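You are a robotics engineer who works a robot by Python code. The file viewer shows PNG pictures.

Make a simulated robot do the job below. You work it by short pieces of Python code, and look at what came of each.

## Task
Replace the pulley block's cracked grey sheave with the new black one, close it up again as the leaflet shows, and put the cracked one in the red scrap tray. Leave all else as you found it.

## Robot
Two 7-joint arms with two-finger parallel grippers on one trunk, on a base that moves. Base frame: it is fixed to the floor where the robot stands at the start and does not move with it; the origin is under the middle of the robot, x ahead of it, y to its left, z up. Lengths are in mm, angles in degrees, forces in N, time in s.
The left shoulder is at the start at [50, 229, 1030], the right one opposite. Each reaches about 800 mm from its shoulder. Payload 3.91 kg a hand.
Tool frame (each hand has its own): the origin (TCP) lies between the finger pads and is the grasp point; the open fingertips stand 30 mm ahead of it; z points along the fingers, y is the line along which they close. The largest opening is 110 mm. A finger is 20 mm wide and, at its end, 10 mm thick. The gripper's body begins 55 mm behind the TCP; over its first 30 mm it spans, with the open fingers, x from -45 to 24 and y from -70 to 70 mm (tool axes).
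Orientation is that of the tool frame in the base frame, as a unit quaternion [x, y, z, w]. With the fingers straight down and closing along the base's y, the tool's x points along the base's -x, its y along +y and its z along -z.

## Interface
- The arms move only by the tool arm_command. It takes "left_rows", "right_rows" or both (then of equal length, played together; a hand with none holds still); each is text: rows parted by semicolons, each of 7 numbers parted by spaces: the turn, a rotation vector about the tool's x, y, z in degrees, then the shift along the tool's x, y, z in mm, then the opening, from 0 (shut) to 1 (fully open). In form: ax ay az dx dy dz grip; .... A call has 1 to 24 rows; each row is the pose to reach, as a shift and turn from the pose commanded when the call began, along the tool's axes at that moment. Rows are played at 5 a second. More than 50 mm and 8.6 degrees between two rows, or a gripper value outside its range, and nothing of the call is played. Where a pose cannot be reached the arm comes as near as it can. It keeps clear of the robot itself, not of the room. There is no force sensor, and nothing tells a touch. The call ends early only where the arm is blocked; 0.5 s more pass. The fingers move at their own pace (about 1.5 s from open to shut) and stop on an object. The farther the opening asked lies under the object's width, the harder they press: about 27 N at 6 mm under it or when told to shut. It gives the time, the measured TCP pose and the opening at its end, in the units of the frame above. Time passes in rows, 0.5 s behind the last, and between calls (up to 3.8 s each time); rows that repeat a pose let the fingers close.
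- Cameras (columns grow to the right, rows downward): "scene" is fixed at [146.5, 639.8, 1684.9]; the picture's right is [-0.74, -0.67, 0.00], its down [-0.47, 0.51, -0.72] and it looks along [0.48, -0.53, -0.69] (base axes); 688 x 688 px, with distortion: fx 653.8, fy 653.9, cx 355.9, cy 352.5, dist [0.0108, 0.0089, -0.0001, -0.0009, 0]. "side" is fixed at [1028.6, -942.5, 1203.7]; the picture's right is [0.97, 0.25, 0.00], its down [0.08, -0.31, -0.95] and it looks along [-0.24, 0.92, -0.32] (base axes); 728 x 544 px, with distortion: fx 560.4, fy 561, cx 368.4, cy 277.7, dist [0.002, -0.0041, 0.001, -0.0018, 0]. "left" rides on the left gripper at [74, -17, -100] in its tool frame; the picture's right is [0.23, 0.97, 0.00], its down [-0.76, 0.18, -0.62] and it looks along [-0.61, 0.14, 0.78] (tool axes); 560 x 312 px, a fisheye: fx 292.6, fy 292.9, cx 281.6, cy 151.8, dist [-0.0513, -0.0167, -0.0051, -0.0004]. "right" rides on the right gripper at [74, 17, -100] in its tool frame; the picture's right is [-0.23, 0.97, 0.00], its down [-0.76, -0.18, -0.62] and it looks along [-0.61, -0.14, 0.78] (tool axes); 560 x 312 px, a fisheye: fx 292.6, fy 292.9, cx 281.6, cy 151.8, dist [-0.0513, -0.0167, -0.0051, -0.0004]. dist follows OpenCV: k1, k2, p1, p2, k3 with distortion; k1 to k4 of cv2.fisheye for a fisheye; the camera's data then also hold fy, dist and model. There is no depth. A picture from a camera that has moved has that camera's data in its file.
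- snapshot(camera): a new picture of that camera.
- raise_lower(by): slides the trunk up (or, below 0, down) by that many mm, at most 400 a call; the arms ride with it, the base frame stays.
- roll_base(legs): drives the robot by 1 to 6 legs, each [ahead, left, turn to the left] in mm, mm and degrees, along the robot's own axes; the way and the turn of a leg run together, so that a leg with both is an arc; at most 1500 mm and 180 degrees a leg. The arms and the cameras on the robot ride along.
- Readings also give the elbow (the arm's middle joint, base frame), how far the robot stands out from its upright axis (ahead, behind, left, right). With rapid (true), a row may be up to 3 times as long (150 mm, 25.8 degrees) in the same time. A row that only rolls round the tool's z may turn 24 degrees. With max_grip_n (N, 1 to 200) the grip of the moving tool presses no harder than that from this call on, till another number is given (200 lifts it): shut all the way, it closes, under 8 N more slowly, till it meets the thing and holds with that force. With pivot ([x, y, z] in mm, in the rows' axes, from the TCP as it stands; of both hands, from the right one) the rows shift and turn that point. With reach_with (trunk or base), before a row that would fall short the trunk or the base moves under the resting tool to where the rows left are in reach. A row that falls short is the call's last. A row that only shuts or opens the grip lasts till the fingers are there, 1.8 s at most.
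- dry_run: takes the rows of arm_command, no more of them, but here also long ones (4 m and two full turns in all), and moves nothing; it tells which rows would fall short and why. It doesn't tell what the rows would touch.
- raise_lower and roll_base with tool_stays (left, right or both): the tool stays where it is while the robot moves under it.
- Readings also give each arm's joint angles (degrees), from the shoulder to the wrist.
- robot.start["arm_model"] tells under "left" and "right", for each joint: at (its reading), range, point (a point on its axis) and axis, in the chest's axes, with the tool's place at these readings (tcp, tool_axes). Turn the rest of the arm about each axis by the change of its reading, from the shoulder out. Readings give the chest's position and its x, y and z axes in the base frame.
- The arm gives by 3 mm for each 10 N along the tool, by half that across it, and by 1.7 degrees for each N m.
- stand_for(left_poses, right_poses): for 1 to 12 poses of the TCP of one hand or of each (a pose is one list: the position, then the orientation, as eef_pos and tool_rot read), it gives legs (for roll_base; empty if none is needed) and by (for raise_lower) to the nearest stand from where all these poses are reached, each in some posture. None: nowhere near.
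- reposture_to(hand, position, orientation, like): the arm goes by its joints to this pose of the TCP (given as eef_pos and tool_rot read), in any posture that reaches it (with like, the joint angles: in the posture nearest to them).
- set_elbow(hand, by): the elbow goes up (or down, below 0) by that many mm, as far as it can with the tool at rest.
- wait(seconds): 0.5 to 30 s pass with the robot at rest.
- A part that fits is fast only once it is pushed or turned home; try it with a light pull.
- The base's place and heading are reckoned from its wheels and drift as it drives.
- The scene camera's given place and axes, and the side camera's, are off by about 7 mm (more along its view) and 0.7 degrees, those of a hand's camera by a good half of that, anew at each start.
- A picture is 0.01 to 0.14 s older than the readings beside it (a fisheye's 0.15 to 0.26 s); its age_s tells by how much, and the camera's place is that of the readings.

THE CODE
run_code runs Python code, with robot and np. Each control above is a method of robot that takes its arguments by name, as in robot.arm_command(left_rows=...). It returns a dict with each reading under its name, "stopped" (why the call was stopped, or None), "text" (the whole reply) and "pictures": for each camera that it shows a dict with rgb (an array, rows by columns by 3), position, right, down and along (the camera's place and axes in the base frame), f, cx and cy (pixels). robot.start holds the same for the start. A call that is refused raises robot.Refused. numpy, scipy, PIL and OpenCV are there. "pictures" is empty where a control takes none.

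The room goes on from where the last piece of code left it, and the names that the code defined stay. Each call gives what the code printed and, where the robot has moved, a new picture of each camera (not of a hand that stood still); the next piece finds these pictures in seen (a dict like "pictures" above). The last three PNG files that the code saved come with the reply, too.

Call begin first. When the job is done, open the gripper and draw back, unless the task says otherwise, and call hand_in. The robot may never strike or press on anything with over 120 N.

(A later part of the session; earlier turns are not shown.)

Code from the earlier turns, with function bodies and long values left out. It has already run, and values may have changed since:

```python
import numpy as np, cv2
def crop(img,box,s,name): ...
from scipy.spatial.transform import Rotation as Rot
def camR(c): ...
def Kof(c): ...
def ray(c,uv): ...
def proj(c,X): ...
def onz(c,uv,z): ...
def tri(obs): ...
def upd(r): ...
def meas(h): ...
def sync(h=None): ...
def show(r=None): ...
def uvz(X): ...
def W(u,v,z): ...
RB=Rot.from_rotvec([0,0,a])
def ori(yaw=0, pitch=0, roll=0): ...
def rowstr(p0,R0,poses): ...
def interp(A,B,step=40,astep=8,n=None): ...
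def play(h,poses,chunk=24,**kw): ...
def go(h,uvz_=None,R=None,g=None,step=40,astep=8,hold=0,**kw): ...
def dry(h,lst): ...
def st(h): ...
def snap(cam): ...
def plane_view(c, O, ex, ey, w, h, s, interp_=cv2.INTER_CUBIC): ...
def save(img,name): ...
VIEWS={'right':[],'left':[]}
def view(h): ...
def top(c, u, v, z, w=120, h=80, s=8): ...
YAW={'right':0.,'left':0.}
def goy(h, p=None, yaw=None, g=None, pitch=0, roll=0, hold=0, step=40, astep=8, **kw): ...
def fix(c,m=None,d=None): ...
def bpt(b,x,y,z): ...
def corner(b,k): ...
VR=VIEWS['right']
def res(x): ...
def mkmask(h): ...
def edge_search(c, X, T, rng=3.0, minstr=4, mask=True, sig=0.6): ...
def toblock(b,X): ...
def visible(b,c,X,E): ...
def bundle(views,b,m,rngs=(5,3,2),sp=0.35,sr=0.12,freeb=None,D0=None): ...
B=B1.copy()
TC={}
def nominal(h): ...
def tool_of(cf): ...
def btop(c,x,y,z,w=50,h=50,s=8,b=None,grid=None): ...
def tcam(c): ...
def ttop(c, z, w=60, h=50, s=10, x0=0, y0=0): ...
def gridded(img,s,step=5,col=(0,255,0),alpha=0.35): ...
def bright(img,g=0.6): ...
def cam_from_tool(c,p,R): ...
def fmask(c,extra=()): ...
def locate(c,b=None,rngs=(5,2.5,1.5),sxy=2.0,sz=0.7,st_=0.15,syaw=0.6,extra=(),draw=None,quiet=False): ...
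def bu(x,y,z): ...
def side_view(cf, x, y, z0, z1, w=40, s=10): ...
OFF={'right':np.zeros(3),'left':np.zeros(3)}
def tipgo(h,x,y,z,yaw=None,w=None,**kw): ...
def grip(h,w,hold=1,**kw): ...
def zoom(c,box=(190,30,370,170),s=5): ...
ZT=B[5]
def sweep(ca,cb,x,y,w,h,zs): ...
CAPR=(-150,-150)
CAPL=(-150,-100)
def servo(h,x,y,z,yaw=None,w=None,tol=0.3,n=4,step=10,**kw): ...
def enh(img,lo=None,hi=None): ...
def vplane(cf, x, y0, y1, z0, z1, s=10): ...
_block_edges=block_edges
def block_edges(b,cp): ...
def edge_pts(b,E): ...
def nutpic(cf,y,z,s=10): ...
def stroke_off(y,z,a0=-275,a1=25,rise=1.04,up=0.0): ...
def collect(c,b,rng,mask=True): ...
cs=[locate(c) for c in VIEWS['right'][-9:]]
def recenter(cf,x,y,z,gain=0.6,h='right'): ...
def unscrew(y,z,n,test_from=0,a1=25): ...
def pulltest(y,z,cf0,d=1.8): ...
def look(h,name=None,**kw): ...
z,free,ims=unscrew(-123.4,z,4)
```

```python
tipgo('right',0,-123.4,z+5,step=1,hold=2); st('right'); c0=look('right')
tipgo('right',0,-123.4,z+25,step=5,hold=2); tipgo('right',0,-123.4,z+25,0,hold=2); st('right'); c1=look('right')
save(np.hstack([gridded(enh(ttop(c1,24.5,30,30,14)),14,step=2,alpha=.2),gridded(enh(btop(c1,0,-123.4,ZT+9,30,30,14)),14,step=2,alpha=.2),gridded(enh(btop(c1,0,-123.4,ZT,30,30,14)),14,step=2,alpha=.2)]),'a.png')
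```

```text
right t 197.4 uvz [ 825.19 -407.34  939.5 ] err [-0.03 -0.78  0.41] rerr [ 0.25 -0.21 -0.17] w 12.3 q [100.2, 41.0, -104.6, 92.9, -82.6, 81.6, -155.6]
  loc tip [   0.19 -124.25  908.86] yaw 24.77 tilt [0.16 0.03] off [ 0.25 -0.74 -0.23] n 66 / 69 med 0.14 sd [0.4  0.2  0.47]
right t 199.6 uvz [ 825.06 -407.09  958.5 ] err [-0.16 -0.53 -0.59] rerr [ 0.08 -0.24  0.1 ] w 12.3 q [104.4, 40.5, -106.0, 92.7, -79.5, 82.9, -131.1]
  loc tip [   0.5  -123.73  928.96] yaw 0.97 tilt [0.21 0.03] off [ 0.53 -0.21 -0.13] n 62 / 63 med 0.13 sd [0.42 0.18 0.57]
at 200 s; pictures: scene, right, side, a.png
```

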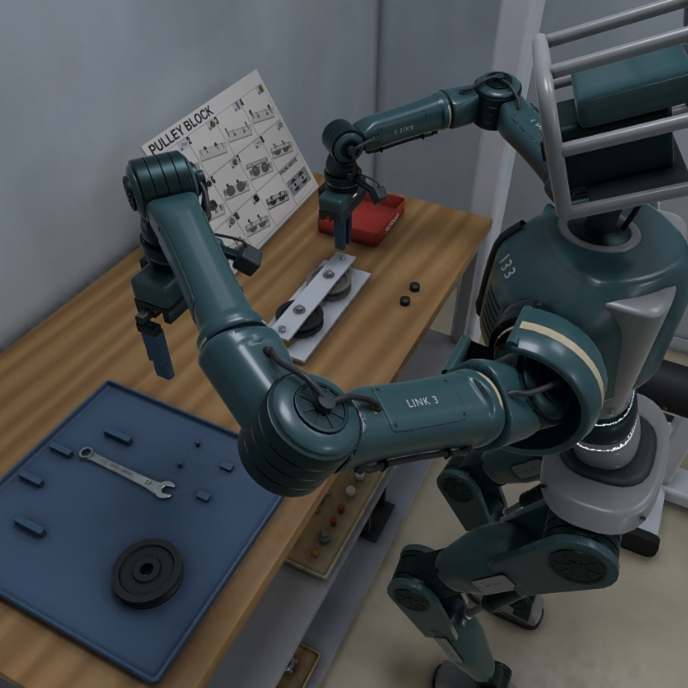

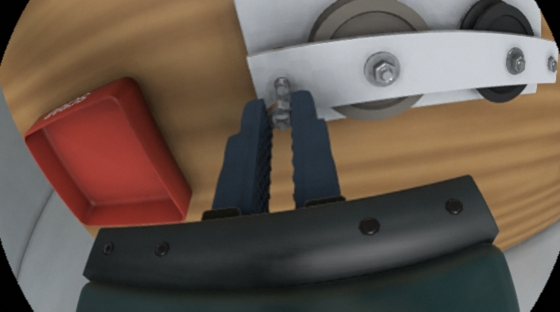

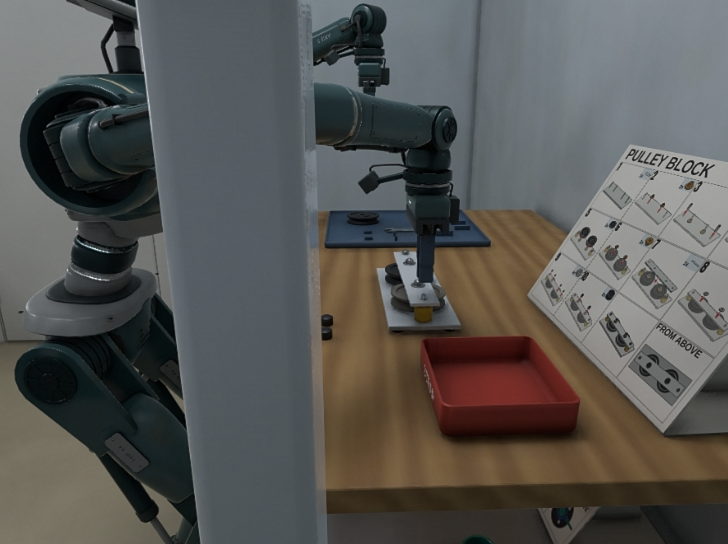

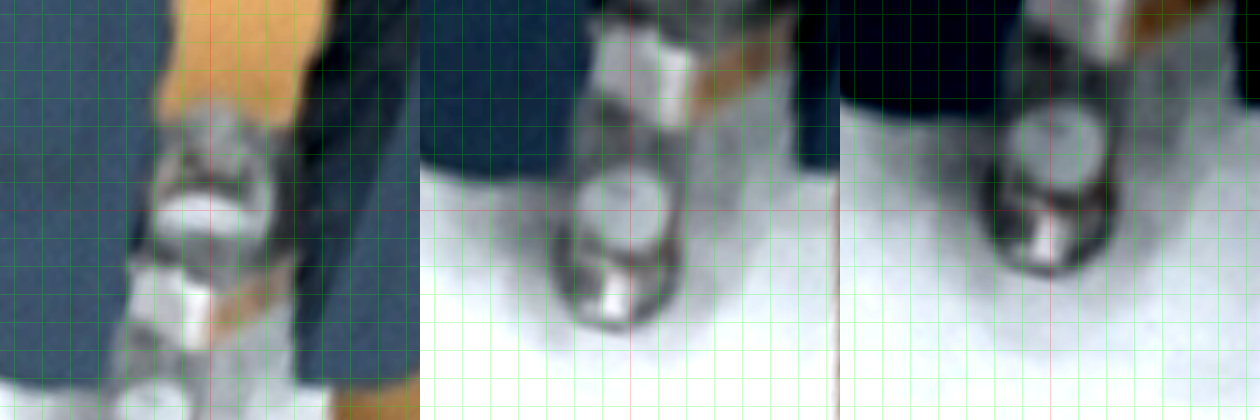

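```python
B0=B.copy()
SPOT={'capR':uvz(bpt(B0,*CAPR,0))[:2],'capL':uvz(bpt(B0,*CAPL,0))[:2]}
for k,y in zip(('n0','n1','n2','n3'),(-140,-90,-40,10)): SPOT[k]=uvz(bpt(B0,-110,y,0))[:2]
def wgo(h,u,v,z,yaw=None,w=None,**kw):   # fingertip in bench axes
    return goy(h,(u,v,z+30),yaw,None if w is None else w/110,**kw)
def putdown(k,z=850.6,w=26,zsafe=ZT+30):
    h='right'; u,v=SPOT[k]
    wgo(h,u,v,zsafe,0); wgo(h,u,v,858,step=20,hold=4); wgo(h,u,v,z+2,step=2,hold=1); wgo(h,u,v,z,step=1,hold=2); st(h)
    grip(h,w); wgo(h,u,v,870,step=10,hold=1); c=view(h); wgo(h,u,v,zsafe); return c
def refit(cfs):
    # move B so that the located tool poses agree on average with the commanded ones
    global B
    P0=np.array([toblock(B,c['tool'][0])[0][:2] for c in cfs]); Q=np.array([uvz((c['cmd'][0]+c['meas'][0])/2)[:2] for c in cfs])
    dy=[]
    for c in cfs:
        ya=(RB.inv()*c['cmd'][1]).apply([0,1,0]); dy.append((np.degrees(np.arctan2(-ya[0],ya[1]))-c['yaw']+180)%360-180)
    ps=np.mean(dy); R2=Rot.from_euler('z',ps,degrees=True).as_matrix()[:2,:2]
    t=np.mean(Q-P0@R2.T,0); B=B.copy(); B[:2]=t; B[2]=ps; print('B',B[:3],np.round(dy,2))
def survey(ys=(-60,60),z=ZT+30,w=30):
    cfs=[]
    for y in ys:
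        tipgo('right',0,y,z,0,w=w,hold=6); cfs.append(look('right',sxy=4,syaw=2))
    refit(cfs); OFF['right']=np.zeros(3); return cfs
c=putdown('n0'); save(zoom(c),'a.png')
cfs=survey((60,-60))
```

```text
right t 204.3 uvz [ 715.95 -425.46  880.2 ] err [ 0.26 -0.27 -0.4 ] rerr [-0.1   0.13 -0.17] w 12.3 q [99.3, 54.0, -112.7, 118.9, -92.6, 74.3, -115.7]
  loc tip [ -2.64  59.26 927.  ] yaw -0.16 tilt [0.28 0.  ] off [-2.65 -0.67  0.14] n 69 / 71 med 0.08 sd [0.25 0.39 0.32]
  loc tip [ -0.89 -63.07 927.16] yaw 0.28 tilt [ 0.08 -0.1 ] off [-0.75 -2.91  0.3 ] n 73 / 73 med 0.11 sd [0.35 0.36 0.3 ]
B [ 823.76 -282.07    1.06] [1.28 0.85]
at 211 s; pictures: scene, right, side, a.png
```

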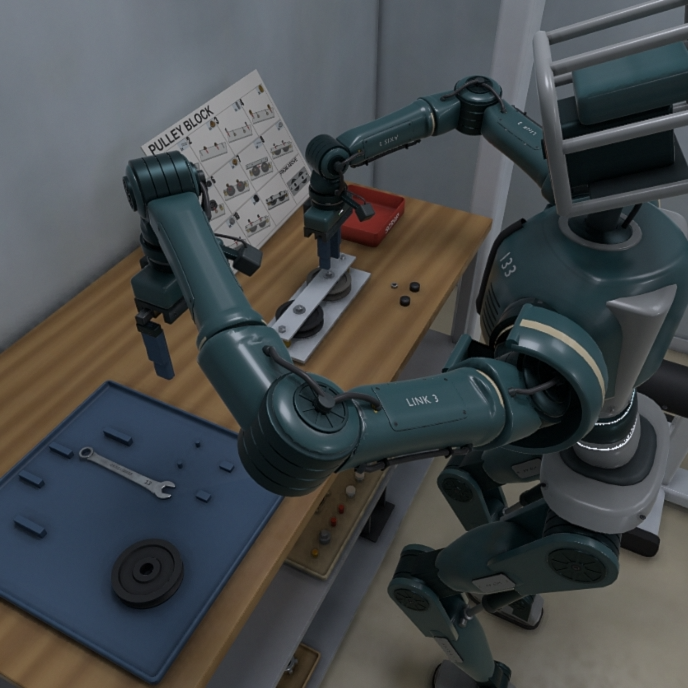

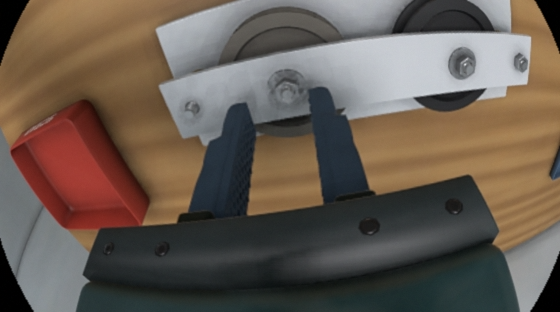

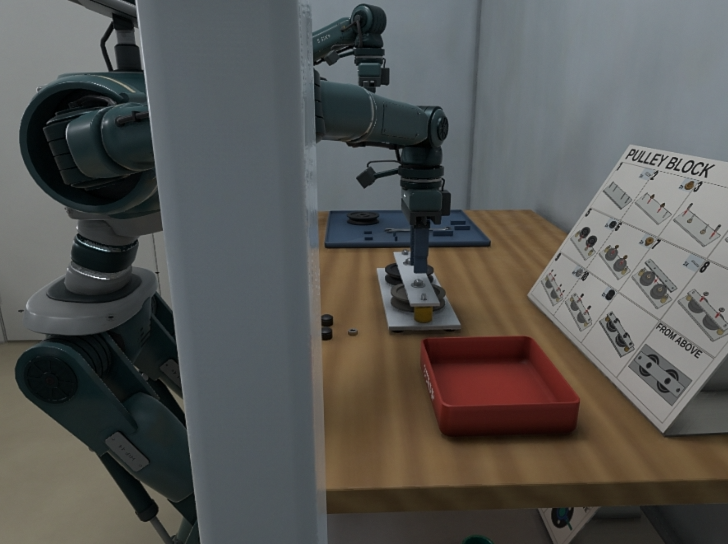

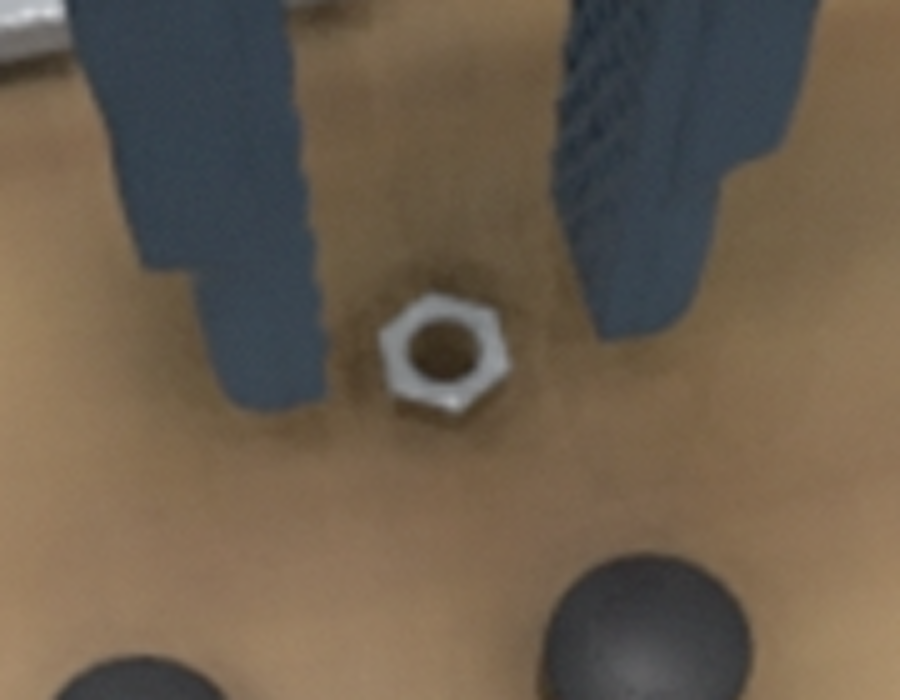

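```python
def wait(t=0.5): return upd(robot.wait(seconds=t))
for i in range(3):
    wait(0.7); st('right'); look('right')
tipgo('right',0,123.3,ZT+30,hold=2)
for i in range(4):
    st('right'); look('right'); wait(0.5)
tipgo('right',0,-60,ZT+30,hold=2)
for i in range(4):
    st('right'); look('right'); wait(0.5)
show()
```

```text
right t 211.9 uvz [ 822.51 -344.91  957.3 ] err [-1.46 -1.74  0.45] rerr [-0.24 -0.08  0.32] w 30.3 q [102.6, 32.2, -104.3, 91.0, -79.4, 82.5, -124.6]
  loc tip [ -0.96 -62.85 927.26] yaw 0.27 tilt [ 0.1  -0.11] off [-0.05 -1.7   0.41] n 72 / 73 med 0.12 sd [0.35 0.35 0.29]
right t 212.6 uvz [ 822.51 -344.91  957.3 ] err [-1.46 -1.74  0.45] rerr [-0.24 -0.08  0.32] w 30.3 q [102.6, 32.2, -104.3, 91.0, -79.4, 82.5, -124.6]
  loc tip [ -0.93 -62.91 927.25] yaw 0.28 tilt [ 0.09 -0.1 ] off [-0.02 -1.76  0.4 ] n 73 / 73 med 0.10 sd [0.35 0.35 0.29]
right t 213.3 uvz [ 822.48 -345.01  957.3 ] err [-1.49 -1.83  0.45] rerr [-0.24 -0.08  0.32] w 30.3 q [102.6, 32.2, -104.3, 91.0, -79.4, 82.5, -124.6]
  loc tip [ -0.95 -62.94 927.25] yaw 0.27 tilt [ 0.09 -0.1 ] off [-0.03 -1.79  0.39] n 73 / 73 med 0.13 sd [0.34 0.35 0.29]
right t 214.9 uvz [ 820.24 -159.63  957.1 ] err [-1.24 -0.84  0.57] rerr [-0.23  0.03  0.32] w 30.3 q [99.7, 1.3, -101.1, 69.1, -76.9, 83.7, -115.3]
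  loc tip [  0.58 123.49 926.92] yaw 0.41 tilt [-0.01 -0.11] off [0.58 0.26 0.39] n 60 / 62 med 0.06 sd [0.67 1.17 0.6 ]
right t 215.4 uvz [ 820.27 -159.54  957.  ] err [-1.21 -0.75  0.47] rerr [-0.24 -0.08  0.32] w 30.3 q [99.7, 1.4, -101.1, 69.2, -77.0, 83.6, -115.3]
  loc tip [  0.5  124.67 926.78] yaw 0.38 tilt [ 0.1  -0.08] off [0.42 1.42 0.26] n 58 / 63 med 0.08 sd [0.66 1.17 0.6 ]
right t 215.9 uvz [ 820.33 -159.66  957.1 ] err [-1.14 -0.87  0.57] rerr [-0.24 -0.08  0.32] w 30.3 q [99.8, 1.4, -101.1, 69.2, -77.0, 83.6, -115.3]
  loc tip [  0.79 124.12 926.63] yaw 0.37 tilt [ 0.1  -0.07] off [0.72 0.87 0.11] n 65 / 70 med 0.08 sd [0.37 0.3  0.48]
right t 216.4 uvz [ 820.31 -159.76  957.1 ] err [-1.17 -0.97  0.57] rerr [-0.24 -0.08  0.32] w 30.3 q [99.8, 1.4, -101.1, 69.2, -77.0, 83.6, -115.3]
  loc tip [  0.89 124.06 926.61] yaw 0.35 tilt [ 0.09 -0.06] off [0.83 0.81 0.08] n 66 / 70 med 0.06 sd [0.35 0.31 0.48]
right t 218.5 uvz [ 824.73 -342.33  957.7 ] err [-0.14 -0.27  1.17] rerr [ 0.1  -0.13  0.32] w 30.3 q [102.3, 31.5, -103.8, 90.2, -79.5, 82.7, -124.7]
  loc tip [  1.34 -59.81 927.36] yaw 0.26 tilt [0.16 0.09] off [1.25 0.17 0.84] n 75 / 76 med 0.12 sd [0.34 0.35 0.28]
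right t 219.0 uvz [ 824.71 -342.43  957.6 ] err [-0.17 -0.37  1.07] rerr [-0.11  0.02  0.32] w 30.3 q [102.3, 31.4, -103.8, 90.1, -79.5, 82.8, -124.6]
  loc tip [  1.53 -59.74 927.02] yaw 0.30 tilt [ 0.04 -0.06] off [1.5  0.32 0.5 ] n 73 / 74 med 0.13 sd [0.33 0.35 0.28]
right t 219.5 uvz [ 824.64 -342.31  957.6 ] err [-0.24 -0.25  1.07] rerr [-0.11  0.02  0.32] w 30.3 q [102.3, 31.4, -103.8, 90.1, -79.5, 82.8, -124.6]
  loc tip [  1.63 -59.52 927.06] yaw 0.31 tilt [ 0.05 -0.04] off [1.6  0.53 0.54] n 73 / 73 med 0.11 sd [0.34 0.36 0.28]
right t 220.0 uvz [ 824.67 -342.21  957.6 ] err [-0.21 -0.15  1.07] rerr [-0.11  0.02  0.32] w 30.3 q [102.3, 31.4, -103.8, 90.1, -79.5, 82.8, -124.6]
  loc tip [  1.56 -59.49 927.04] yaw 0.31 tilt [ 0.05 -0.04] off [1.52 0.55 0.51] n 73 / 73 med 0.12 sd [0.34 0.36 0.28]
t 220.5 stopped None base [366.6, -99.8, 16.6] chest [371.0, -105.5, 1128.2] out [546.0, 295.0, 546.0, 442.0]
  left [695.3, 331.3, 1150.6] [-0.144, 0.99, 0.0, 0.001] w 110.1 q [131.8, 57.0, -107.5, 92.9, -66.7, 106.8, -144.0] elb [417.6, 409.3, 1247.0]
  right [887.9, -94.0, 957.6] [-0.156, 0.988, -0.001, 0.0] w 30.3 q [102.3, 31.4, -103.8, 90.1, -79.5, 82.8, -124.6] elb [783.9, -374.8, 1182.0]
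at 220 s; pictures: scene, right, side
```

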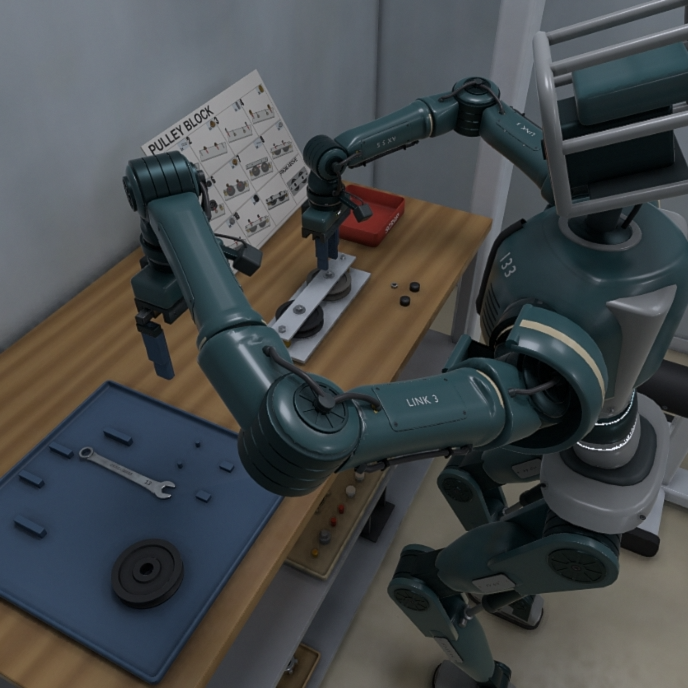

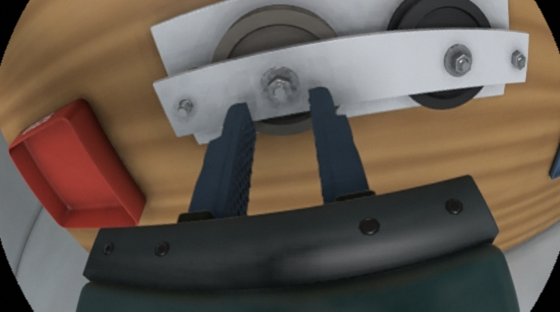

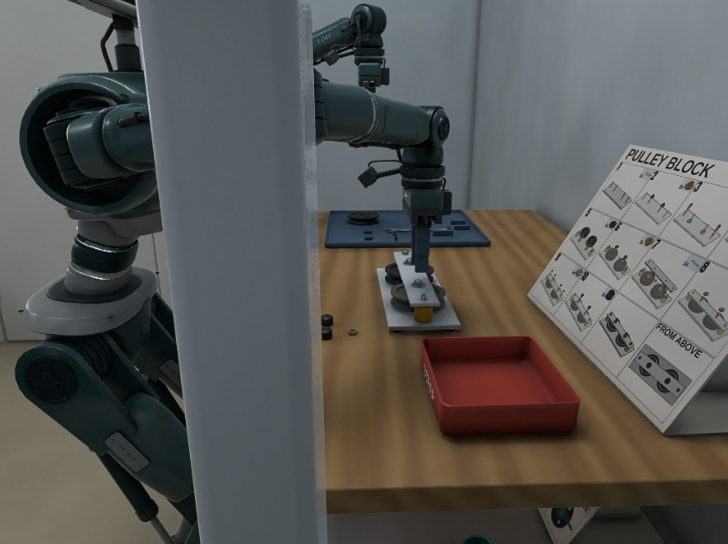

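```python
def approach(y,z,w=22):
    tipgo('right',0,y,ZT+25,0,w=w,hold=3)
    servo('right',0,y,ZT+14,tol=0.5,n=3,quiet=True)
    cf=servo('right',0,y,z,tol=0.35,n=4,quiet=True); print('at',cf['tip'],cf['yaw'],'OFF',OFF['right']); return cf
y=-60; z=ZT+3.0
cf=approach(y,z); ims=[nutpic(cf,y,z+5.5,8)]
cf=stroke_off(y,z,a0=-240,a1=25,rise=0.92); z+=0.92
grip('right',24); cf=look('right'); recenter(cf,0,y,z,0.5); ims.append(nutpic(cf,y,z+5.5,8))
z,free,im2=unscrew(y,z,1,test_from=1); ims+=im2
save(np.hstack(ims),'a.png')
```

```text
at [  0.15 -60.04 899.75] 0.1518328128726698 OFF [1.13 2.25 1.3 ]
stroke w 12.2 12.2 tip [ -0.38 -59.58 900.45] cmd z 900.45 read z 901.3 yaw 23.8
  loc tip [ -0.61 -61.56 898.39] yaw 24.76 tilt [ 0.19 -0.05] off [ 0.45  0.7  -0.75] n 78 / 78 med 0.12 sd [0.21 0.23 0.26]
stroke w 12.4 12.3 tip [ -1.36 -60.19 901.22] cmd z 901.49 read z 900.7 yaw 24.2
   open tip [ -0.86 -61.4  901.23]
at 255 s; pictures: scene, right, side, a.png
```

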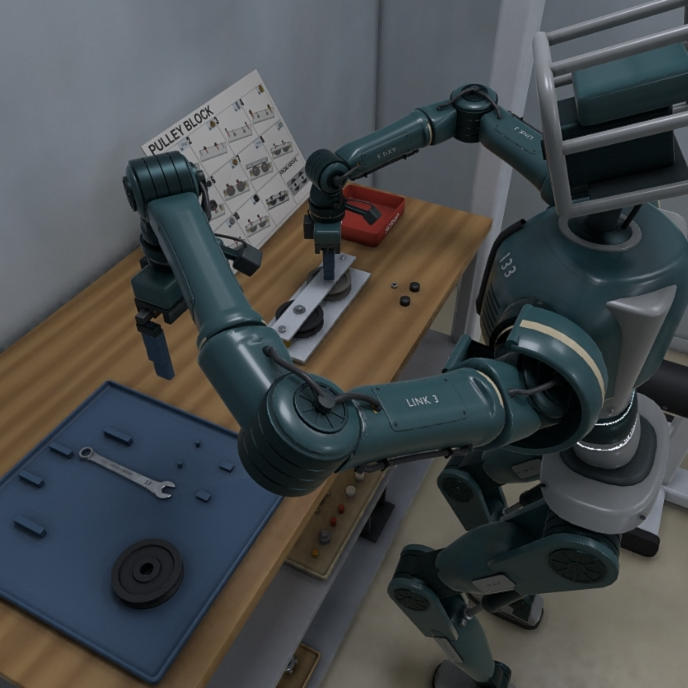

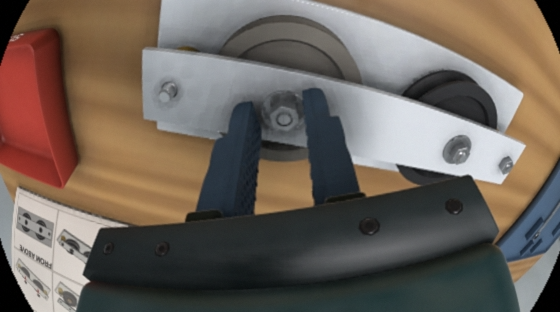

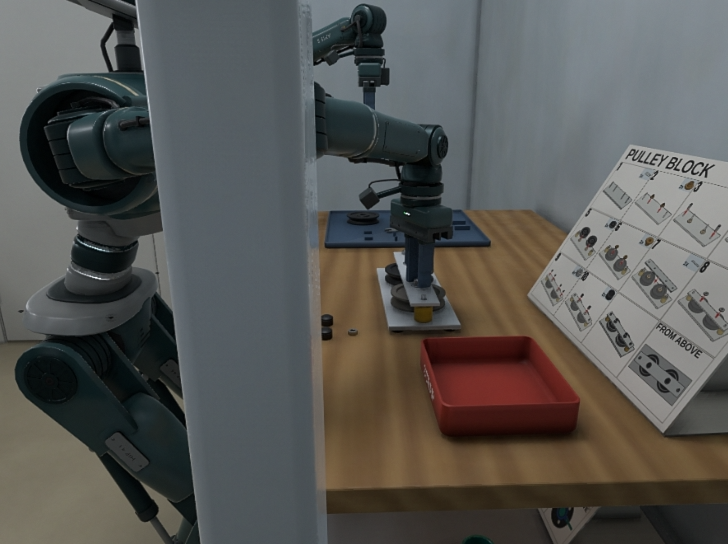

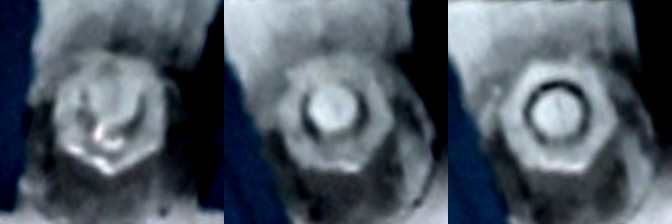

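```python
z,free,ims=unscrew(y,z,6,test_from=2)
print(z-ZT,free)
if free:
    tipgo('right',0,y,z+5,step=1,hold=2); st('right'); c0=look('right')
    tipgo('right',0,y,z+25,step=5,hold=2); tipgo('right',0,y,z+25,0,hold=2); st('right'); c1=look('right')
    ims.append(enh(btop(c1,0,y,ZT+2,28,28,8)))
save(np.hstack(ims),'a.png')
```

```text
stroke w 12.4 12.4 tip [ -0.07 -59.58 902.6 ] cmd z 902.53 read z 903.1 yaw 24.7
   open tip [ -0.2  -59.61 902.18]
stroke w 12.1 12.1 tip [  0.12 -59.52 904.12] cmd z 903.57 read z 904.2 yaw 24.7
   open tip [ -0.43 -59.89 904.07]
stroke w 12.4 12.4 tip [ -0.23 -59.46 904.64] cmd z 904.61 read z 905.8 yaw 24.4
   pull: rel dz -0.06 read dz -2.2
   open tip [  1.13 -59.   904.83]
stroke w 12.3 12.3 tip [ -1.08 -59.93 906.34] cmd z 905.65 read z 906.9 yaw 24.2
   pull: rel dz 0.10 read dz 0.0
   open tip [  0.34 -61.05 905.15]
stroke w 12.0 12.0 tip [ -0.33 -59.65 906.86] cmd z 906.69 read z 907.3 yaw 24.8
   pull: rel dz 2.23 read dz 0.9
free after 5
10.15999999999974 True
right t 335.3 uvz [ 824.16 -343.21  941.5 ] err [ 0.12 -0.16 -0.1 ] rerr [-0.01  0.11 -0.  ] w 12.0 q [98.6, 32.0, -101.8, 90.6, -82.7, 82.8, -148.6]
  loc tip [ -0.22 -59.84 912.25] yaw 24.85 tilt [ 0.15 -0.02] off [0.54 1.16 0.65] n 79 / 83 med 0.10 sd [0.27 0.25 0.28]
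right t 337.6 uvz [ 825.65 -342.4   962.1 ] err [1.62 0.65 0.5 ] rerr [-0.24 -0.08 -0.2 ] w 12.0 q [102.7, 31.6, -103.1, 90.2, -79.2, 83.8, -124.1]
  loc tip [  0.7  -59.64 932.51] yaw 0.15 tilt [ 0.11 -0.06] off [1.47 1.4  0.91] n 88 / 88 med 0.13 sd [0.32 0.36 0.27]
at 338 s; pictures: scene, right, side, a.png
```

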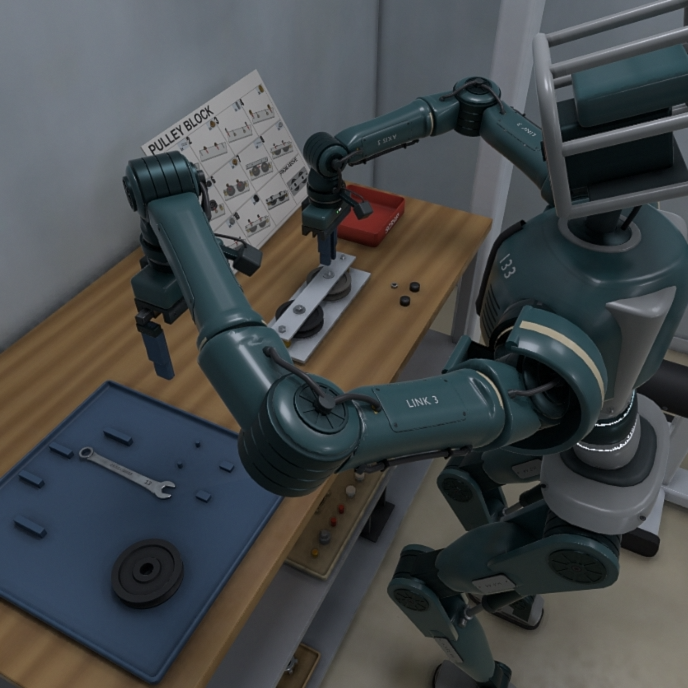

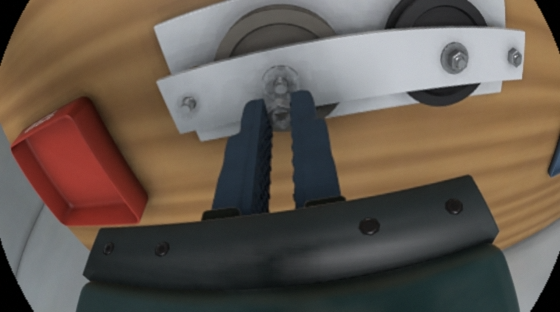

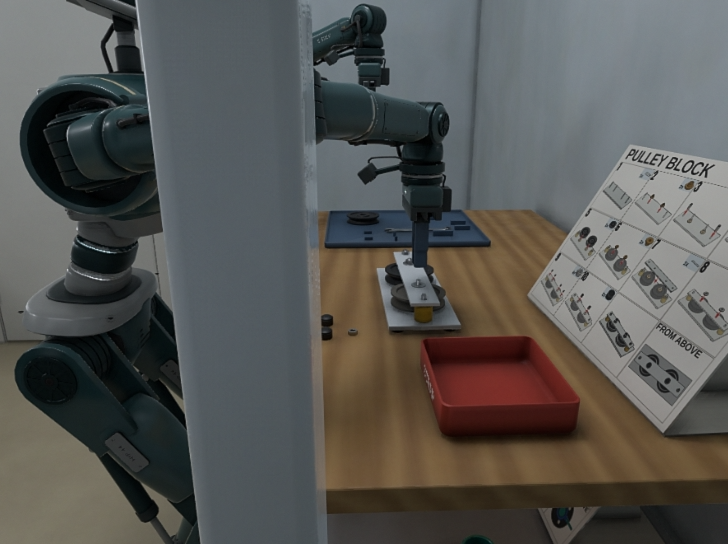

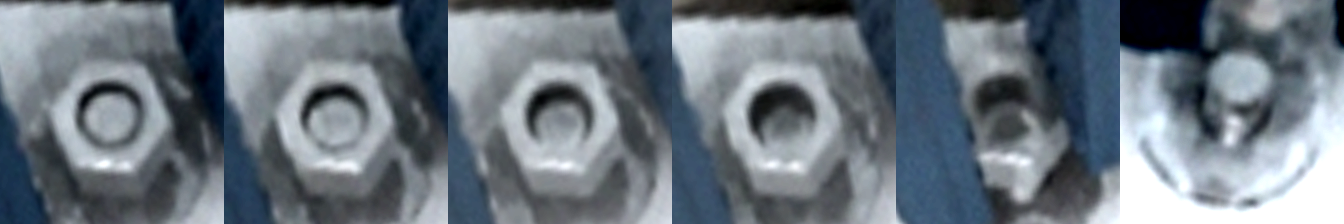

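```python
c=putdown('n1'); zz=zoom(c,s=3)
def remove_nut(y,z):
    cf=approach(y,z); ims=[nutpic(cf,y,z+5.5,7)]
    cf=stroke_off(y,z,a0=-240,a1=25,rise=0.92); z+=0.92
    grip('right',24); cf=look('right',quiet=True); recenter(cf,0,y,z,0.5); ims.append(nutpic(cf,y,z+5.5,7))
    z,free,im2=unscrew(y,z,7,test_from=3); ims+=im2
    print(z-ZT,free)
    if free:
        tipgo('right',0,y,z+5,step=1,hold=2); c0=look('right')
        tipgo('right',0,y,z+25,step=5,hold=2); tipgo('right',0,y,z+25,0,hold=2); st('right'); c1=look('right')
    save(np.hstack(ims),'a.png'); return z,free
z,free=remove_nut(60,ZT+3.0)
```

```text
right t 342.1 uvz [ 715.68 -375.32  880.6 ] err [ 0.97 -0.12  0.  ] rerr [-0.23  0.03 -0.06] w 12.0 q [98.3, 45.2, -110.2, 117.9, -91.6, 74.8, -108.1]
at [  0.34  59.92 899.78] -0.06394176945360974 OFF [0.01 1.37 1.38]
stroke w 12.3 12.0 tip [ -0.48  60.21 900.43] cmd z 900.45 read z 900.8 yaw 24.3
stroke w 12.1 12.1 tip [  0.13  60.35 901.12] cmd z 901.49 read z 901.4 yaw 24.4
   open tip [  0.23  60.23 901.45]
stroke w 12.2 12.2 tip [ -0.82  59.97 902.29] cmd z 902.53 read z 902.1 yaw 24.5
   open tip [ -0.12  58.98 902.01]
stroke w 12.1 12.1 tip [ -0.48  60.05 903.53] cmd z 903.57 read z 903.3 yaw 24.4
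   open tip [ -0.47  61.15 904.27]
stroke w 12.2 12.2 tip [ -0.33  60.1  904.08] cmd z 904.61 read z 903.7 yaw 24.5
   pull: rel dz 0.25 read dz 0.0
   open tip [  1.39  59.62 904.36]
stroke w 12.3 12.3 tip [ -0.68  59.95 905.53] cmd z 905.65 read z 905.6 yaw 24.4
   pull: rel dz -0.01 read dz 0.0
   open tip [ -0.5   60.19 905.68]
stroke w 12.3 12.3 tip [ -0.37  60.39 906.4 ] cmd z 906.69 read z 905.7 yaw 24.5
   pull: rel dz 2.49 read dz 2.8
free after 6
10.15999999999974 True
  loc tip [ -0.51  60.23 912.48] yaw 24.87 tilt [0.07 0.12] off [0.28 1.31 2.04] n 84 / 90 med 0.14 sd [0.15 0.39 0.28]
right t 461.8 uvz [ 822.13 -222.25  961.7 ] err [0.31 0.99 1.26] rerr [0.03 0.23 0.04] w 12.3 q [100.5, 12.9, -99.5, 79.2, -78.3, 85.0, -116.2]
  loc tip [  0.1   60.88 930.82] yaw 0.73 tilt [-0.02  0.07] off [0.92 2.01 0.38] n 82 / 84 med 0.12 sd [0.23 0.37 0.33]
Traceback (most recent call last):
  File "code36", line 13, in <module>
    z,free=remove_nut(60,ZT+3.0)
           ~~~~~~~~~~^^^^^^^^^^^
  File "code36", line 12, in remove_nut
    save(np.hstack(ims),'a.png'); return z,free
         ~~~~~~~~~^^^^^
ValueError: all the input array dimensions except for the concatenation axis must match exactly, but along dimension 0, the array at index 0 has size 196 and the array at index 2 has size 224
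at 462 s; pictures: scene, right, side
```

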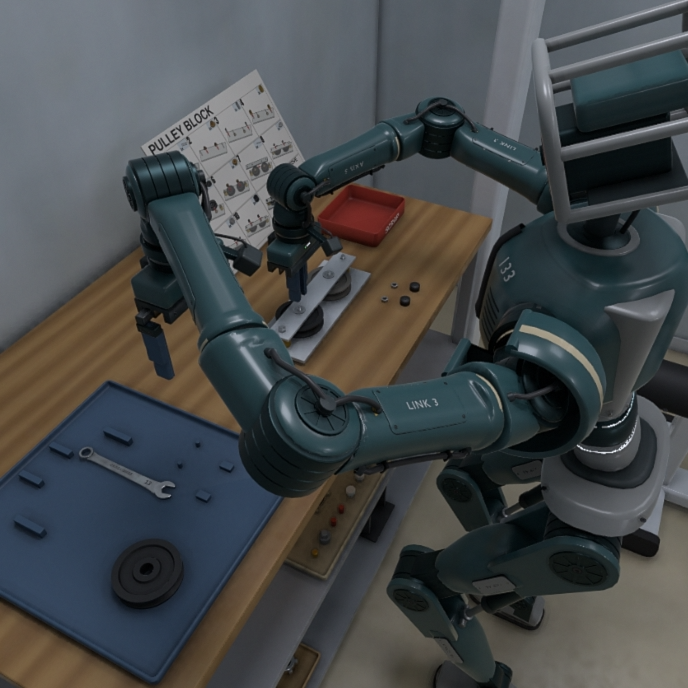

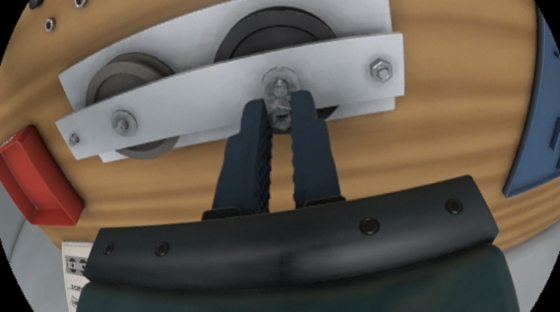

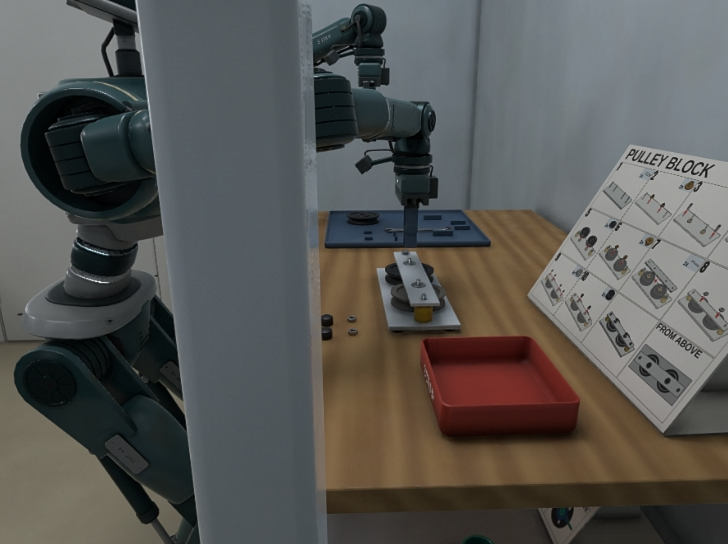

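```python
def _block_edges(b,cp):
    E=[]; x,y,_=toblock(b,cp)[0]
    for kind,Wd,Ln in ((0,b[4],b[3]),(1,b[9],b[8])):
        for s in (1,-1):
            if s*x<Wd/2+2:
                for t in np.linspace(-.98,.98,70): E.append((kind,0,s,t))
            if s*y<Ln/2+3:
                for t in np.linspace(-.88,.88,16): E.append((kind,1,s,t))
    return np.array(E)
def hs(ims):
    H=max(i.shape[0] for i in ims); return np.hstack([np.pad(i,((0,H-i.shape[0]),(0,0),(0,0))) for i in ims])
def remove_nut(y,z):
    cf=approach(y,z); ims=[nutpic(cf,y,z+5.5,8)]
    cf=stroke_off(y,z,a0=-240,a1=25,rise=0.92); z+=0.92
    grip('right',24); cf=look('right',quiet=True); recenter(cf,0,y,z,0.5); ims.append(nutpic(cf,y,z+5.5,8))
    z,free,im2=unscrew(y,z,7,test_from=3); ims+=im2
    print(z-ZT,free)
    if free:
        tipgo('right',0,y,z+5,step=1,hold=2); c0=look('right')
        tipgo('right',0,y,z+25,step=5,hold=2); tipgo('right',0,y,z+25,0,hold=2); st('right'); c1=look('right')
    save(hs(ims),'a.png'); return z,free
c=putdown('n2')
z,free=remove_nut(123.2,ZT+1.0)
```

```text
right t 466.6 uvz [ 714.63 -324.63  882.3 ] err [0.9  0.57 1.7 ] rerr [ 0.1  -0.13  0.05] w 12.3 q [95.9, 37.0, -106.5, 115.7, -91.5, 76.0, -101.9]
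at [ -0.17 123.03 897.48] -0.005979041047499356 OFF [0.77 1.07 0.71]
stroke w 12.0 12.0 tip [ -0.77 123.39 898.76] cmd z 898.45 read z 899.2 yaw 24.7
stroke w 12.2 12.2 tip [ -0.8  123.41 899.75] cmd z 899.49 read z 900.2 yaw 24.5
   open tip [ -0.34 121.7  899.79]
stroke w 12.1 12.1 tip [ -0.59 123.52 899.76] cmd z 900.53 read z 898.7 yaw 25.0
   open tip [  0.58 123.93 901.1 ]
stroke w 12.3 12.3 tip [ -0.87 123.4  901.36] cmd z 901.57 read z 901.5 yaw 25.1
   open tip [  0.09 123.13 900.77]
stroke w 12.3 12.3 tip [ -0.68 123.44 902.68] cmd z 902.61 read z 903.0 yaw 24.5
   pull: rel dz 0.28 read dz 0.0
   open tip [ -0.62 123.6  903.25]
stroke w 12.4 12.4 tip [ -0.54 123.5  904.11] cmd z 903.65 read z 904.5 yaw 24.6
   pull: rel dz -0.08 read dz 0.1
   open tip [ -0.19 123.75 903.91]
stroke w 12.3 12.3 tip [ -0.38 123.4  904.47] cmd z 904.69 read z 903.8 yaw 24.5
   pull: rel dz 1.83 read dz 2.3
free after 6
8.15999999999974 True
  loc tip [ -0.2  122.56 910.48] yaw 24.96 tilt [ 0.27 -0.  ] off [-0.52  1.24  2.18] n 75 / 77 med 0.17 sd [0.2  0.24 0.41]
right t 588.3 uvz [ 821.48 -158.96  958.4 ] err [-0.19  1.82  0.11] rerr [ 0.1  -0.13  0.16] w 12.3 q [95.9, 2.5, -95.4, 69.9, -82.7, 87.1, -114.2]
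  loc tip [  0.41 123.15 928.32] yaw 0.06 tilt [ 0.28 -0.04] off [0.07 1.86 0.02] n 93 / 96 med 0.18 sd [0.36 0.23 0.46]
at 588 s; pictures: scene, right, side, a.png
```

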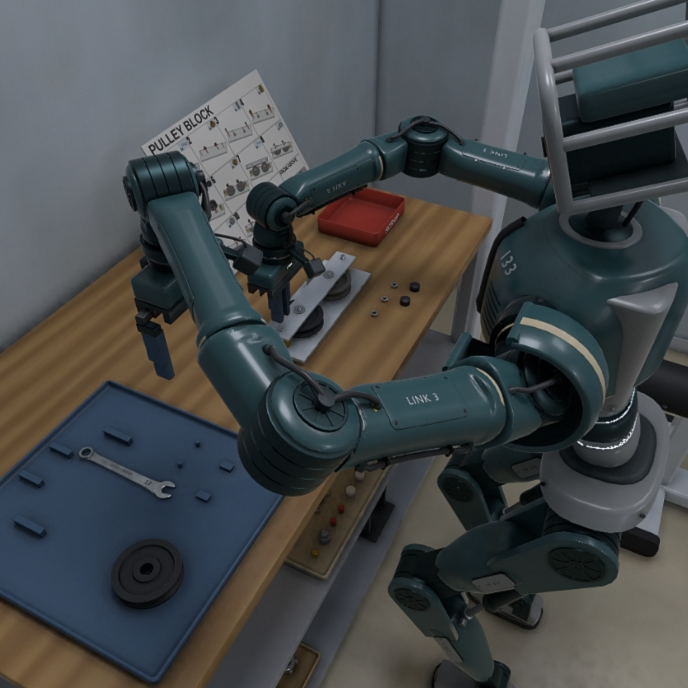

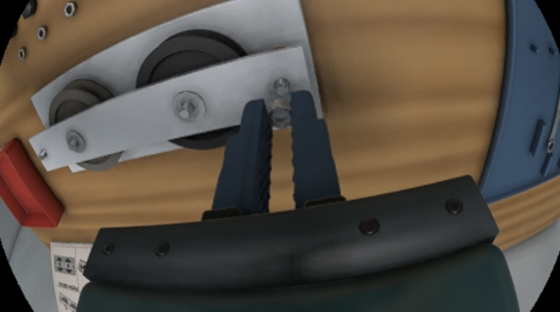

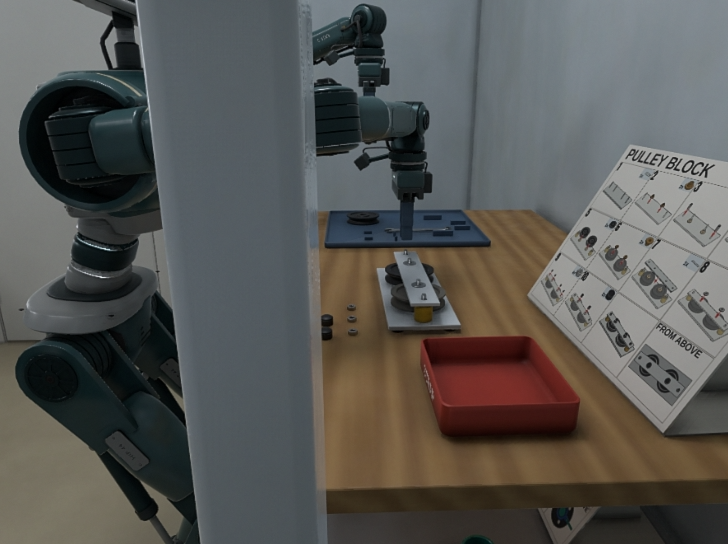

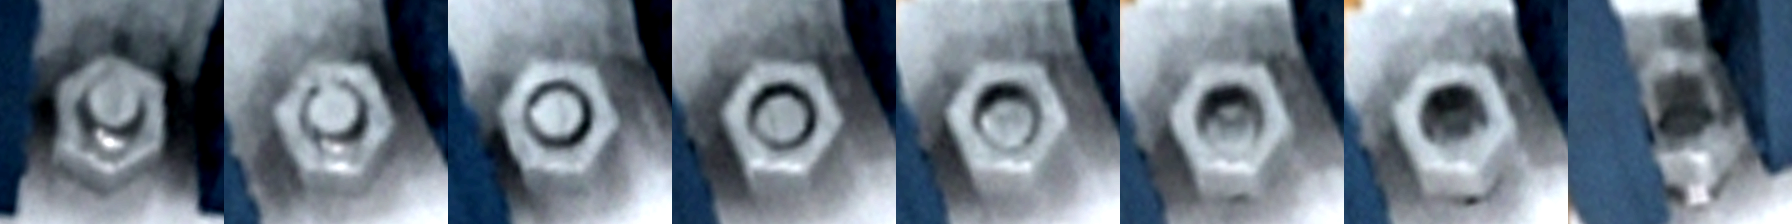

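```python
c=putdown('n3')
wgo('right',760,-420,1000,0,w=60)
TC['left']=None
sync('left'); YAW['left']=0.
goy('left',(745,300,1000),0,hold=4); st('left'); cl0=view('left')
goy('left',None,90,hold=3); st('left'); cl1=view('left')
goy('left',None,180,hold=3); st('left'); cl2=view('left')
goy('left',None,0,hold=3); st('left'); cl3=view('left')
nominal('left')
save(np.hstack([gridded(bright(top(c,750,310,874,130,130,3.5)),3.5,10) for c in (cl0,cl1,cl2)]),'a.png')
```

```text
right t 593.4 uvz [ 711.91 -275.02  882.1 ] err [-0.84  0.2   1.5 ] rerr [0.02 0.11 0.18] w 12.3 q [92.2, 28.0, -103.8, 111.3, -92.8, 77.3, -96.7]
left t 599.4 uvz [ 745.46  301.6  1002.5 ] err [0.46 1.6  2.5 ] rerr [-0.02 -0.11  0.05] w 110.1 q [121.7, 78.9, -116.2, 88.1, -84.3, 95.2, -171.8]
left t 601.1 uvz [747.11 300.48 999.6 ] err [ 2.11  0.48 -0.4 ] rerr [0.12 0.23 0.01] w 110.1 q [119.7, 78.9, -114.7, 88.0, -84.7, 94.9, -81.7]
left t 602.8 uvz [747.09 301.84 999.  ] err [ 2.09  1.84 -1.  ] rerr [-0.06  0.36 -0.06] w 110.1 q [119.8, 78.8, -114.9, 87.8, -84.5, 95.0, 7.9]
left t 605.9 uvz [745.26 300.93 997.2 ] err [ 0.26  0.93 -2.8 ] rerr [ 0.13  0.1  -0.29] w 110.1 q [119.8, 79.1, -114.7, 88.4, -84.8, 94.8, -171.9]
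[ 72.89 -17.13 -99.31] [0.56 1.28 0.71]
[0.15 0.14 0.07 0.06]
at 606 s; pictures: scene, right, left, side, a.png
```

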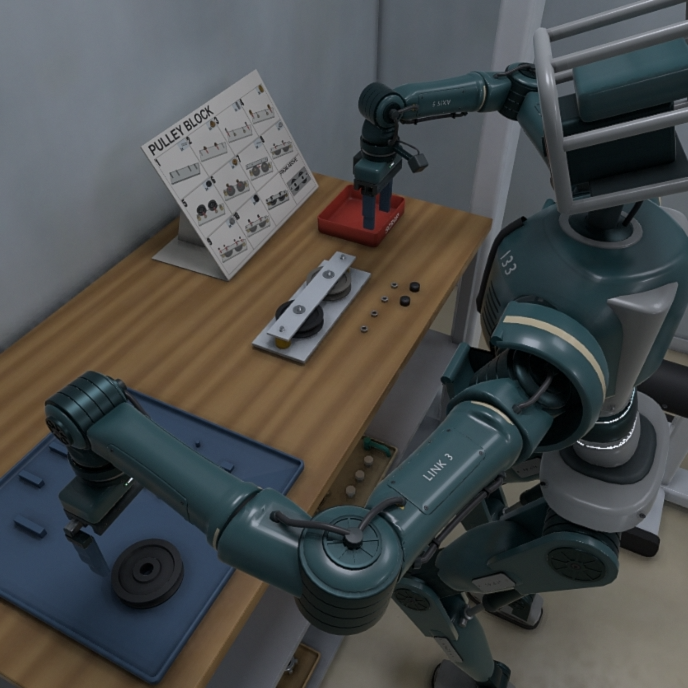

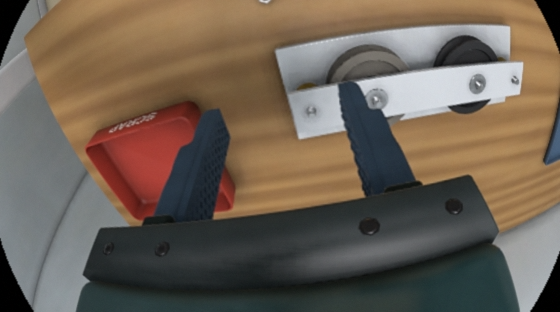

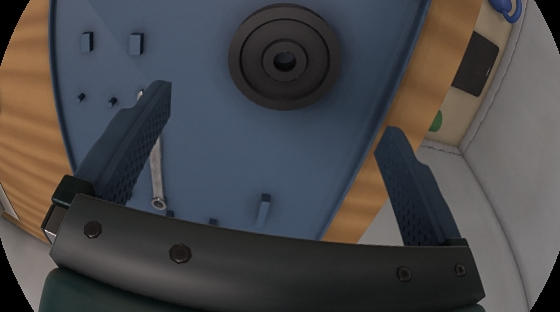

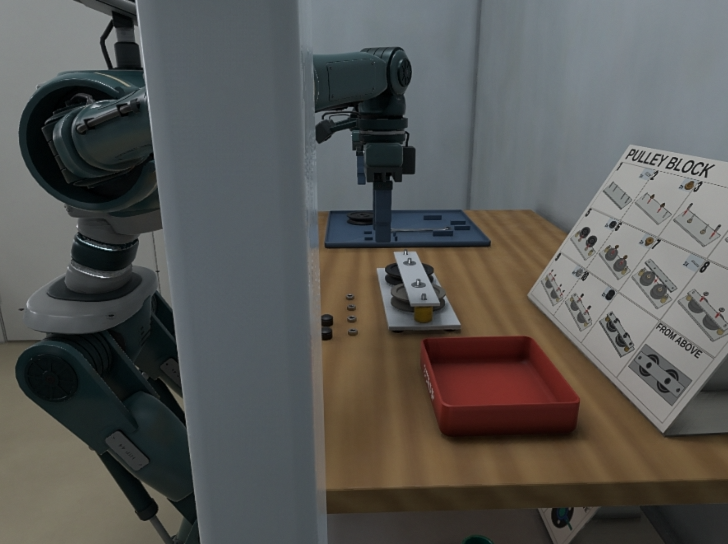

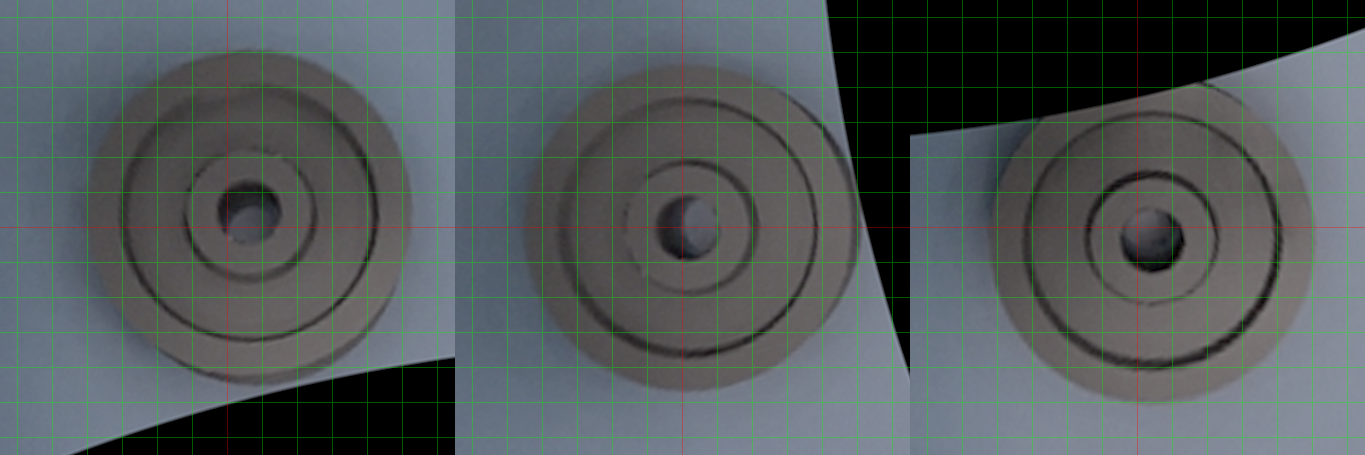

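```python
TC['left']=(np.array([73.8,-17.1,-99.8]),TC['left'][1])
wgo('left',750.5,305,900,30,hold=3); st('left'); c=view('left'); i0=gridded(bright(ttop(c,30+21,130,120,5)),5,10)
wgo('left',750.5,305,862,30,step=10,hold=3); st('left'); c=view('left')
save(np.hstack([i0,gridded(bright(ttop(c,14,130,120,5)),5,10)]),'a.png')
save(gridded(bright(ttop(c,30,150,60,9)),9),'b.png')
```

```text
left t 607.4 uvz [751.62 305.51 929.9 ] err [ 1.12  0.51 -0.1 ] rerr [ 0.07  0.35 -0.09] w 110.1 q [110.9, 78.5, -117.1, 86.8, -85.5, 84.0, -143.0]
left t 609.0 uvz [751.78 304.63 892.1 ] err [ 1.28 -0.37  0.1 ] rerr [-0.04  0.34 -0.24] w 110.1 q [106.7, 77.4, -119.9, 86.0, -85.3, 77.0, -143.1]
at 609 s; pictures: scene, left, side, a.png, b.png
```

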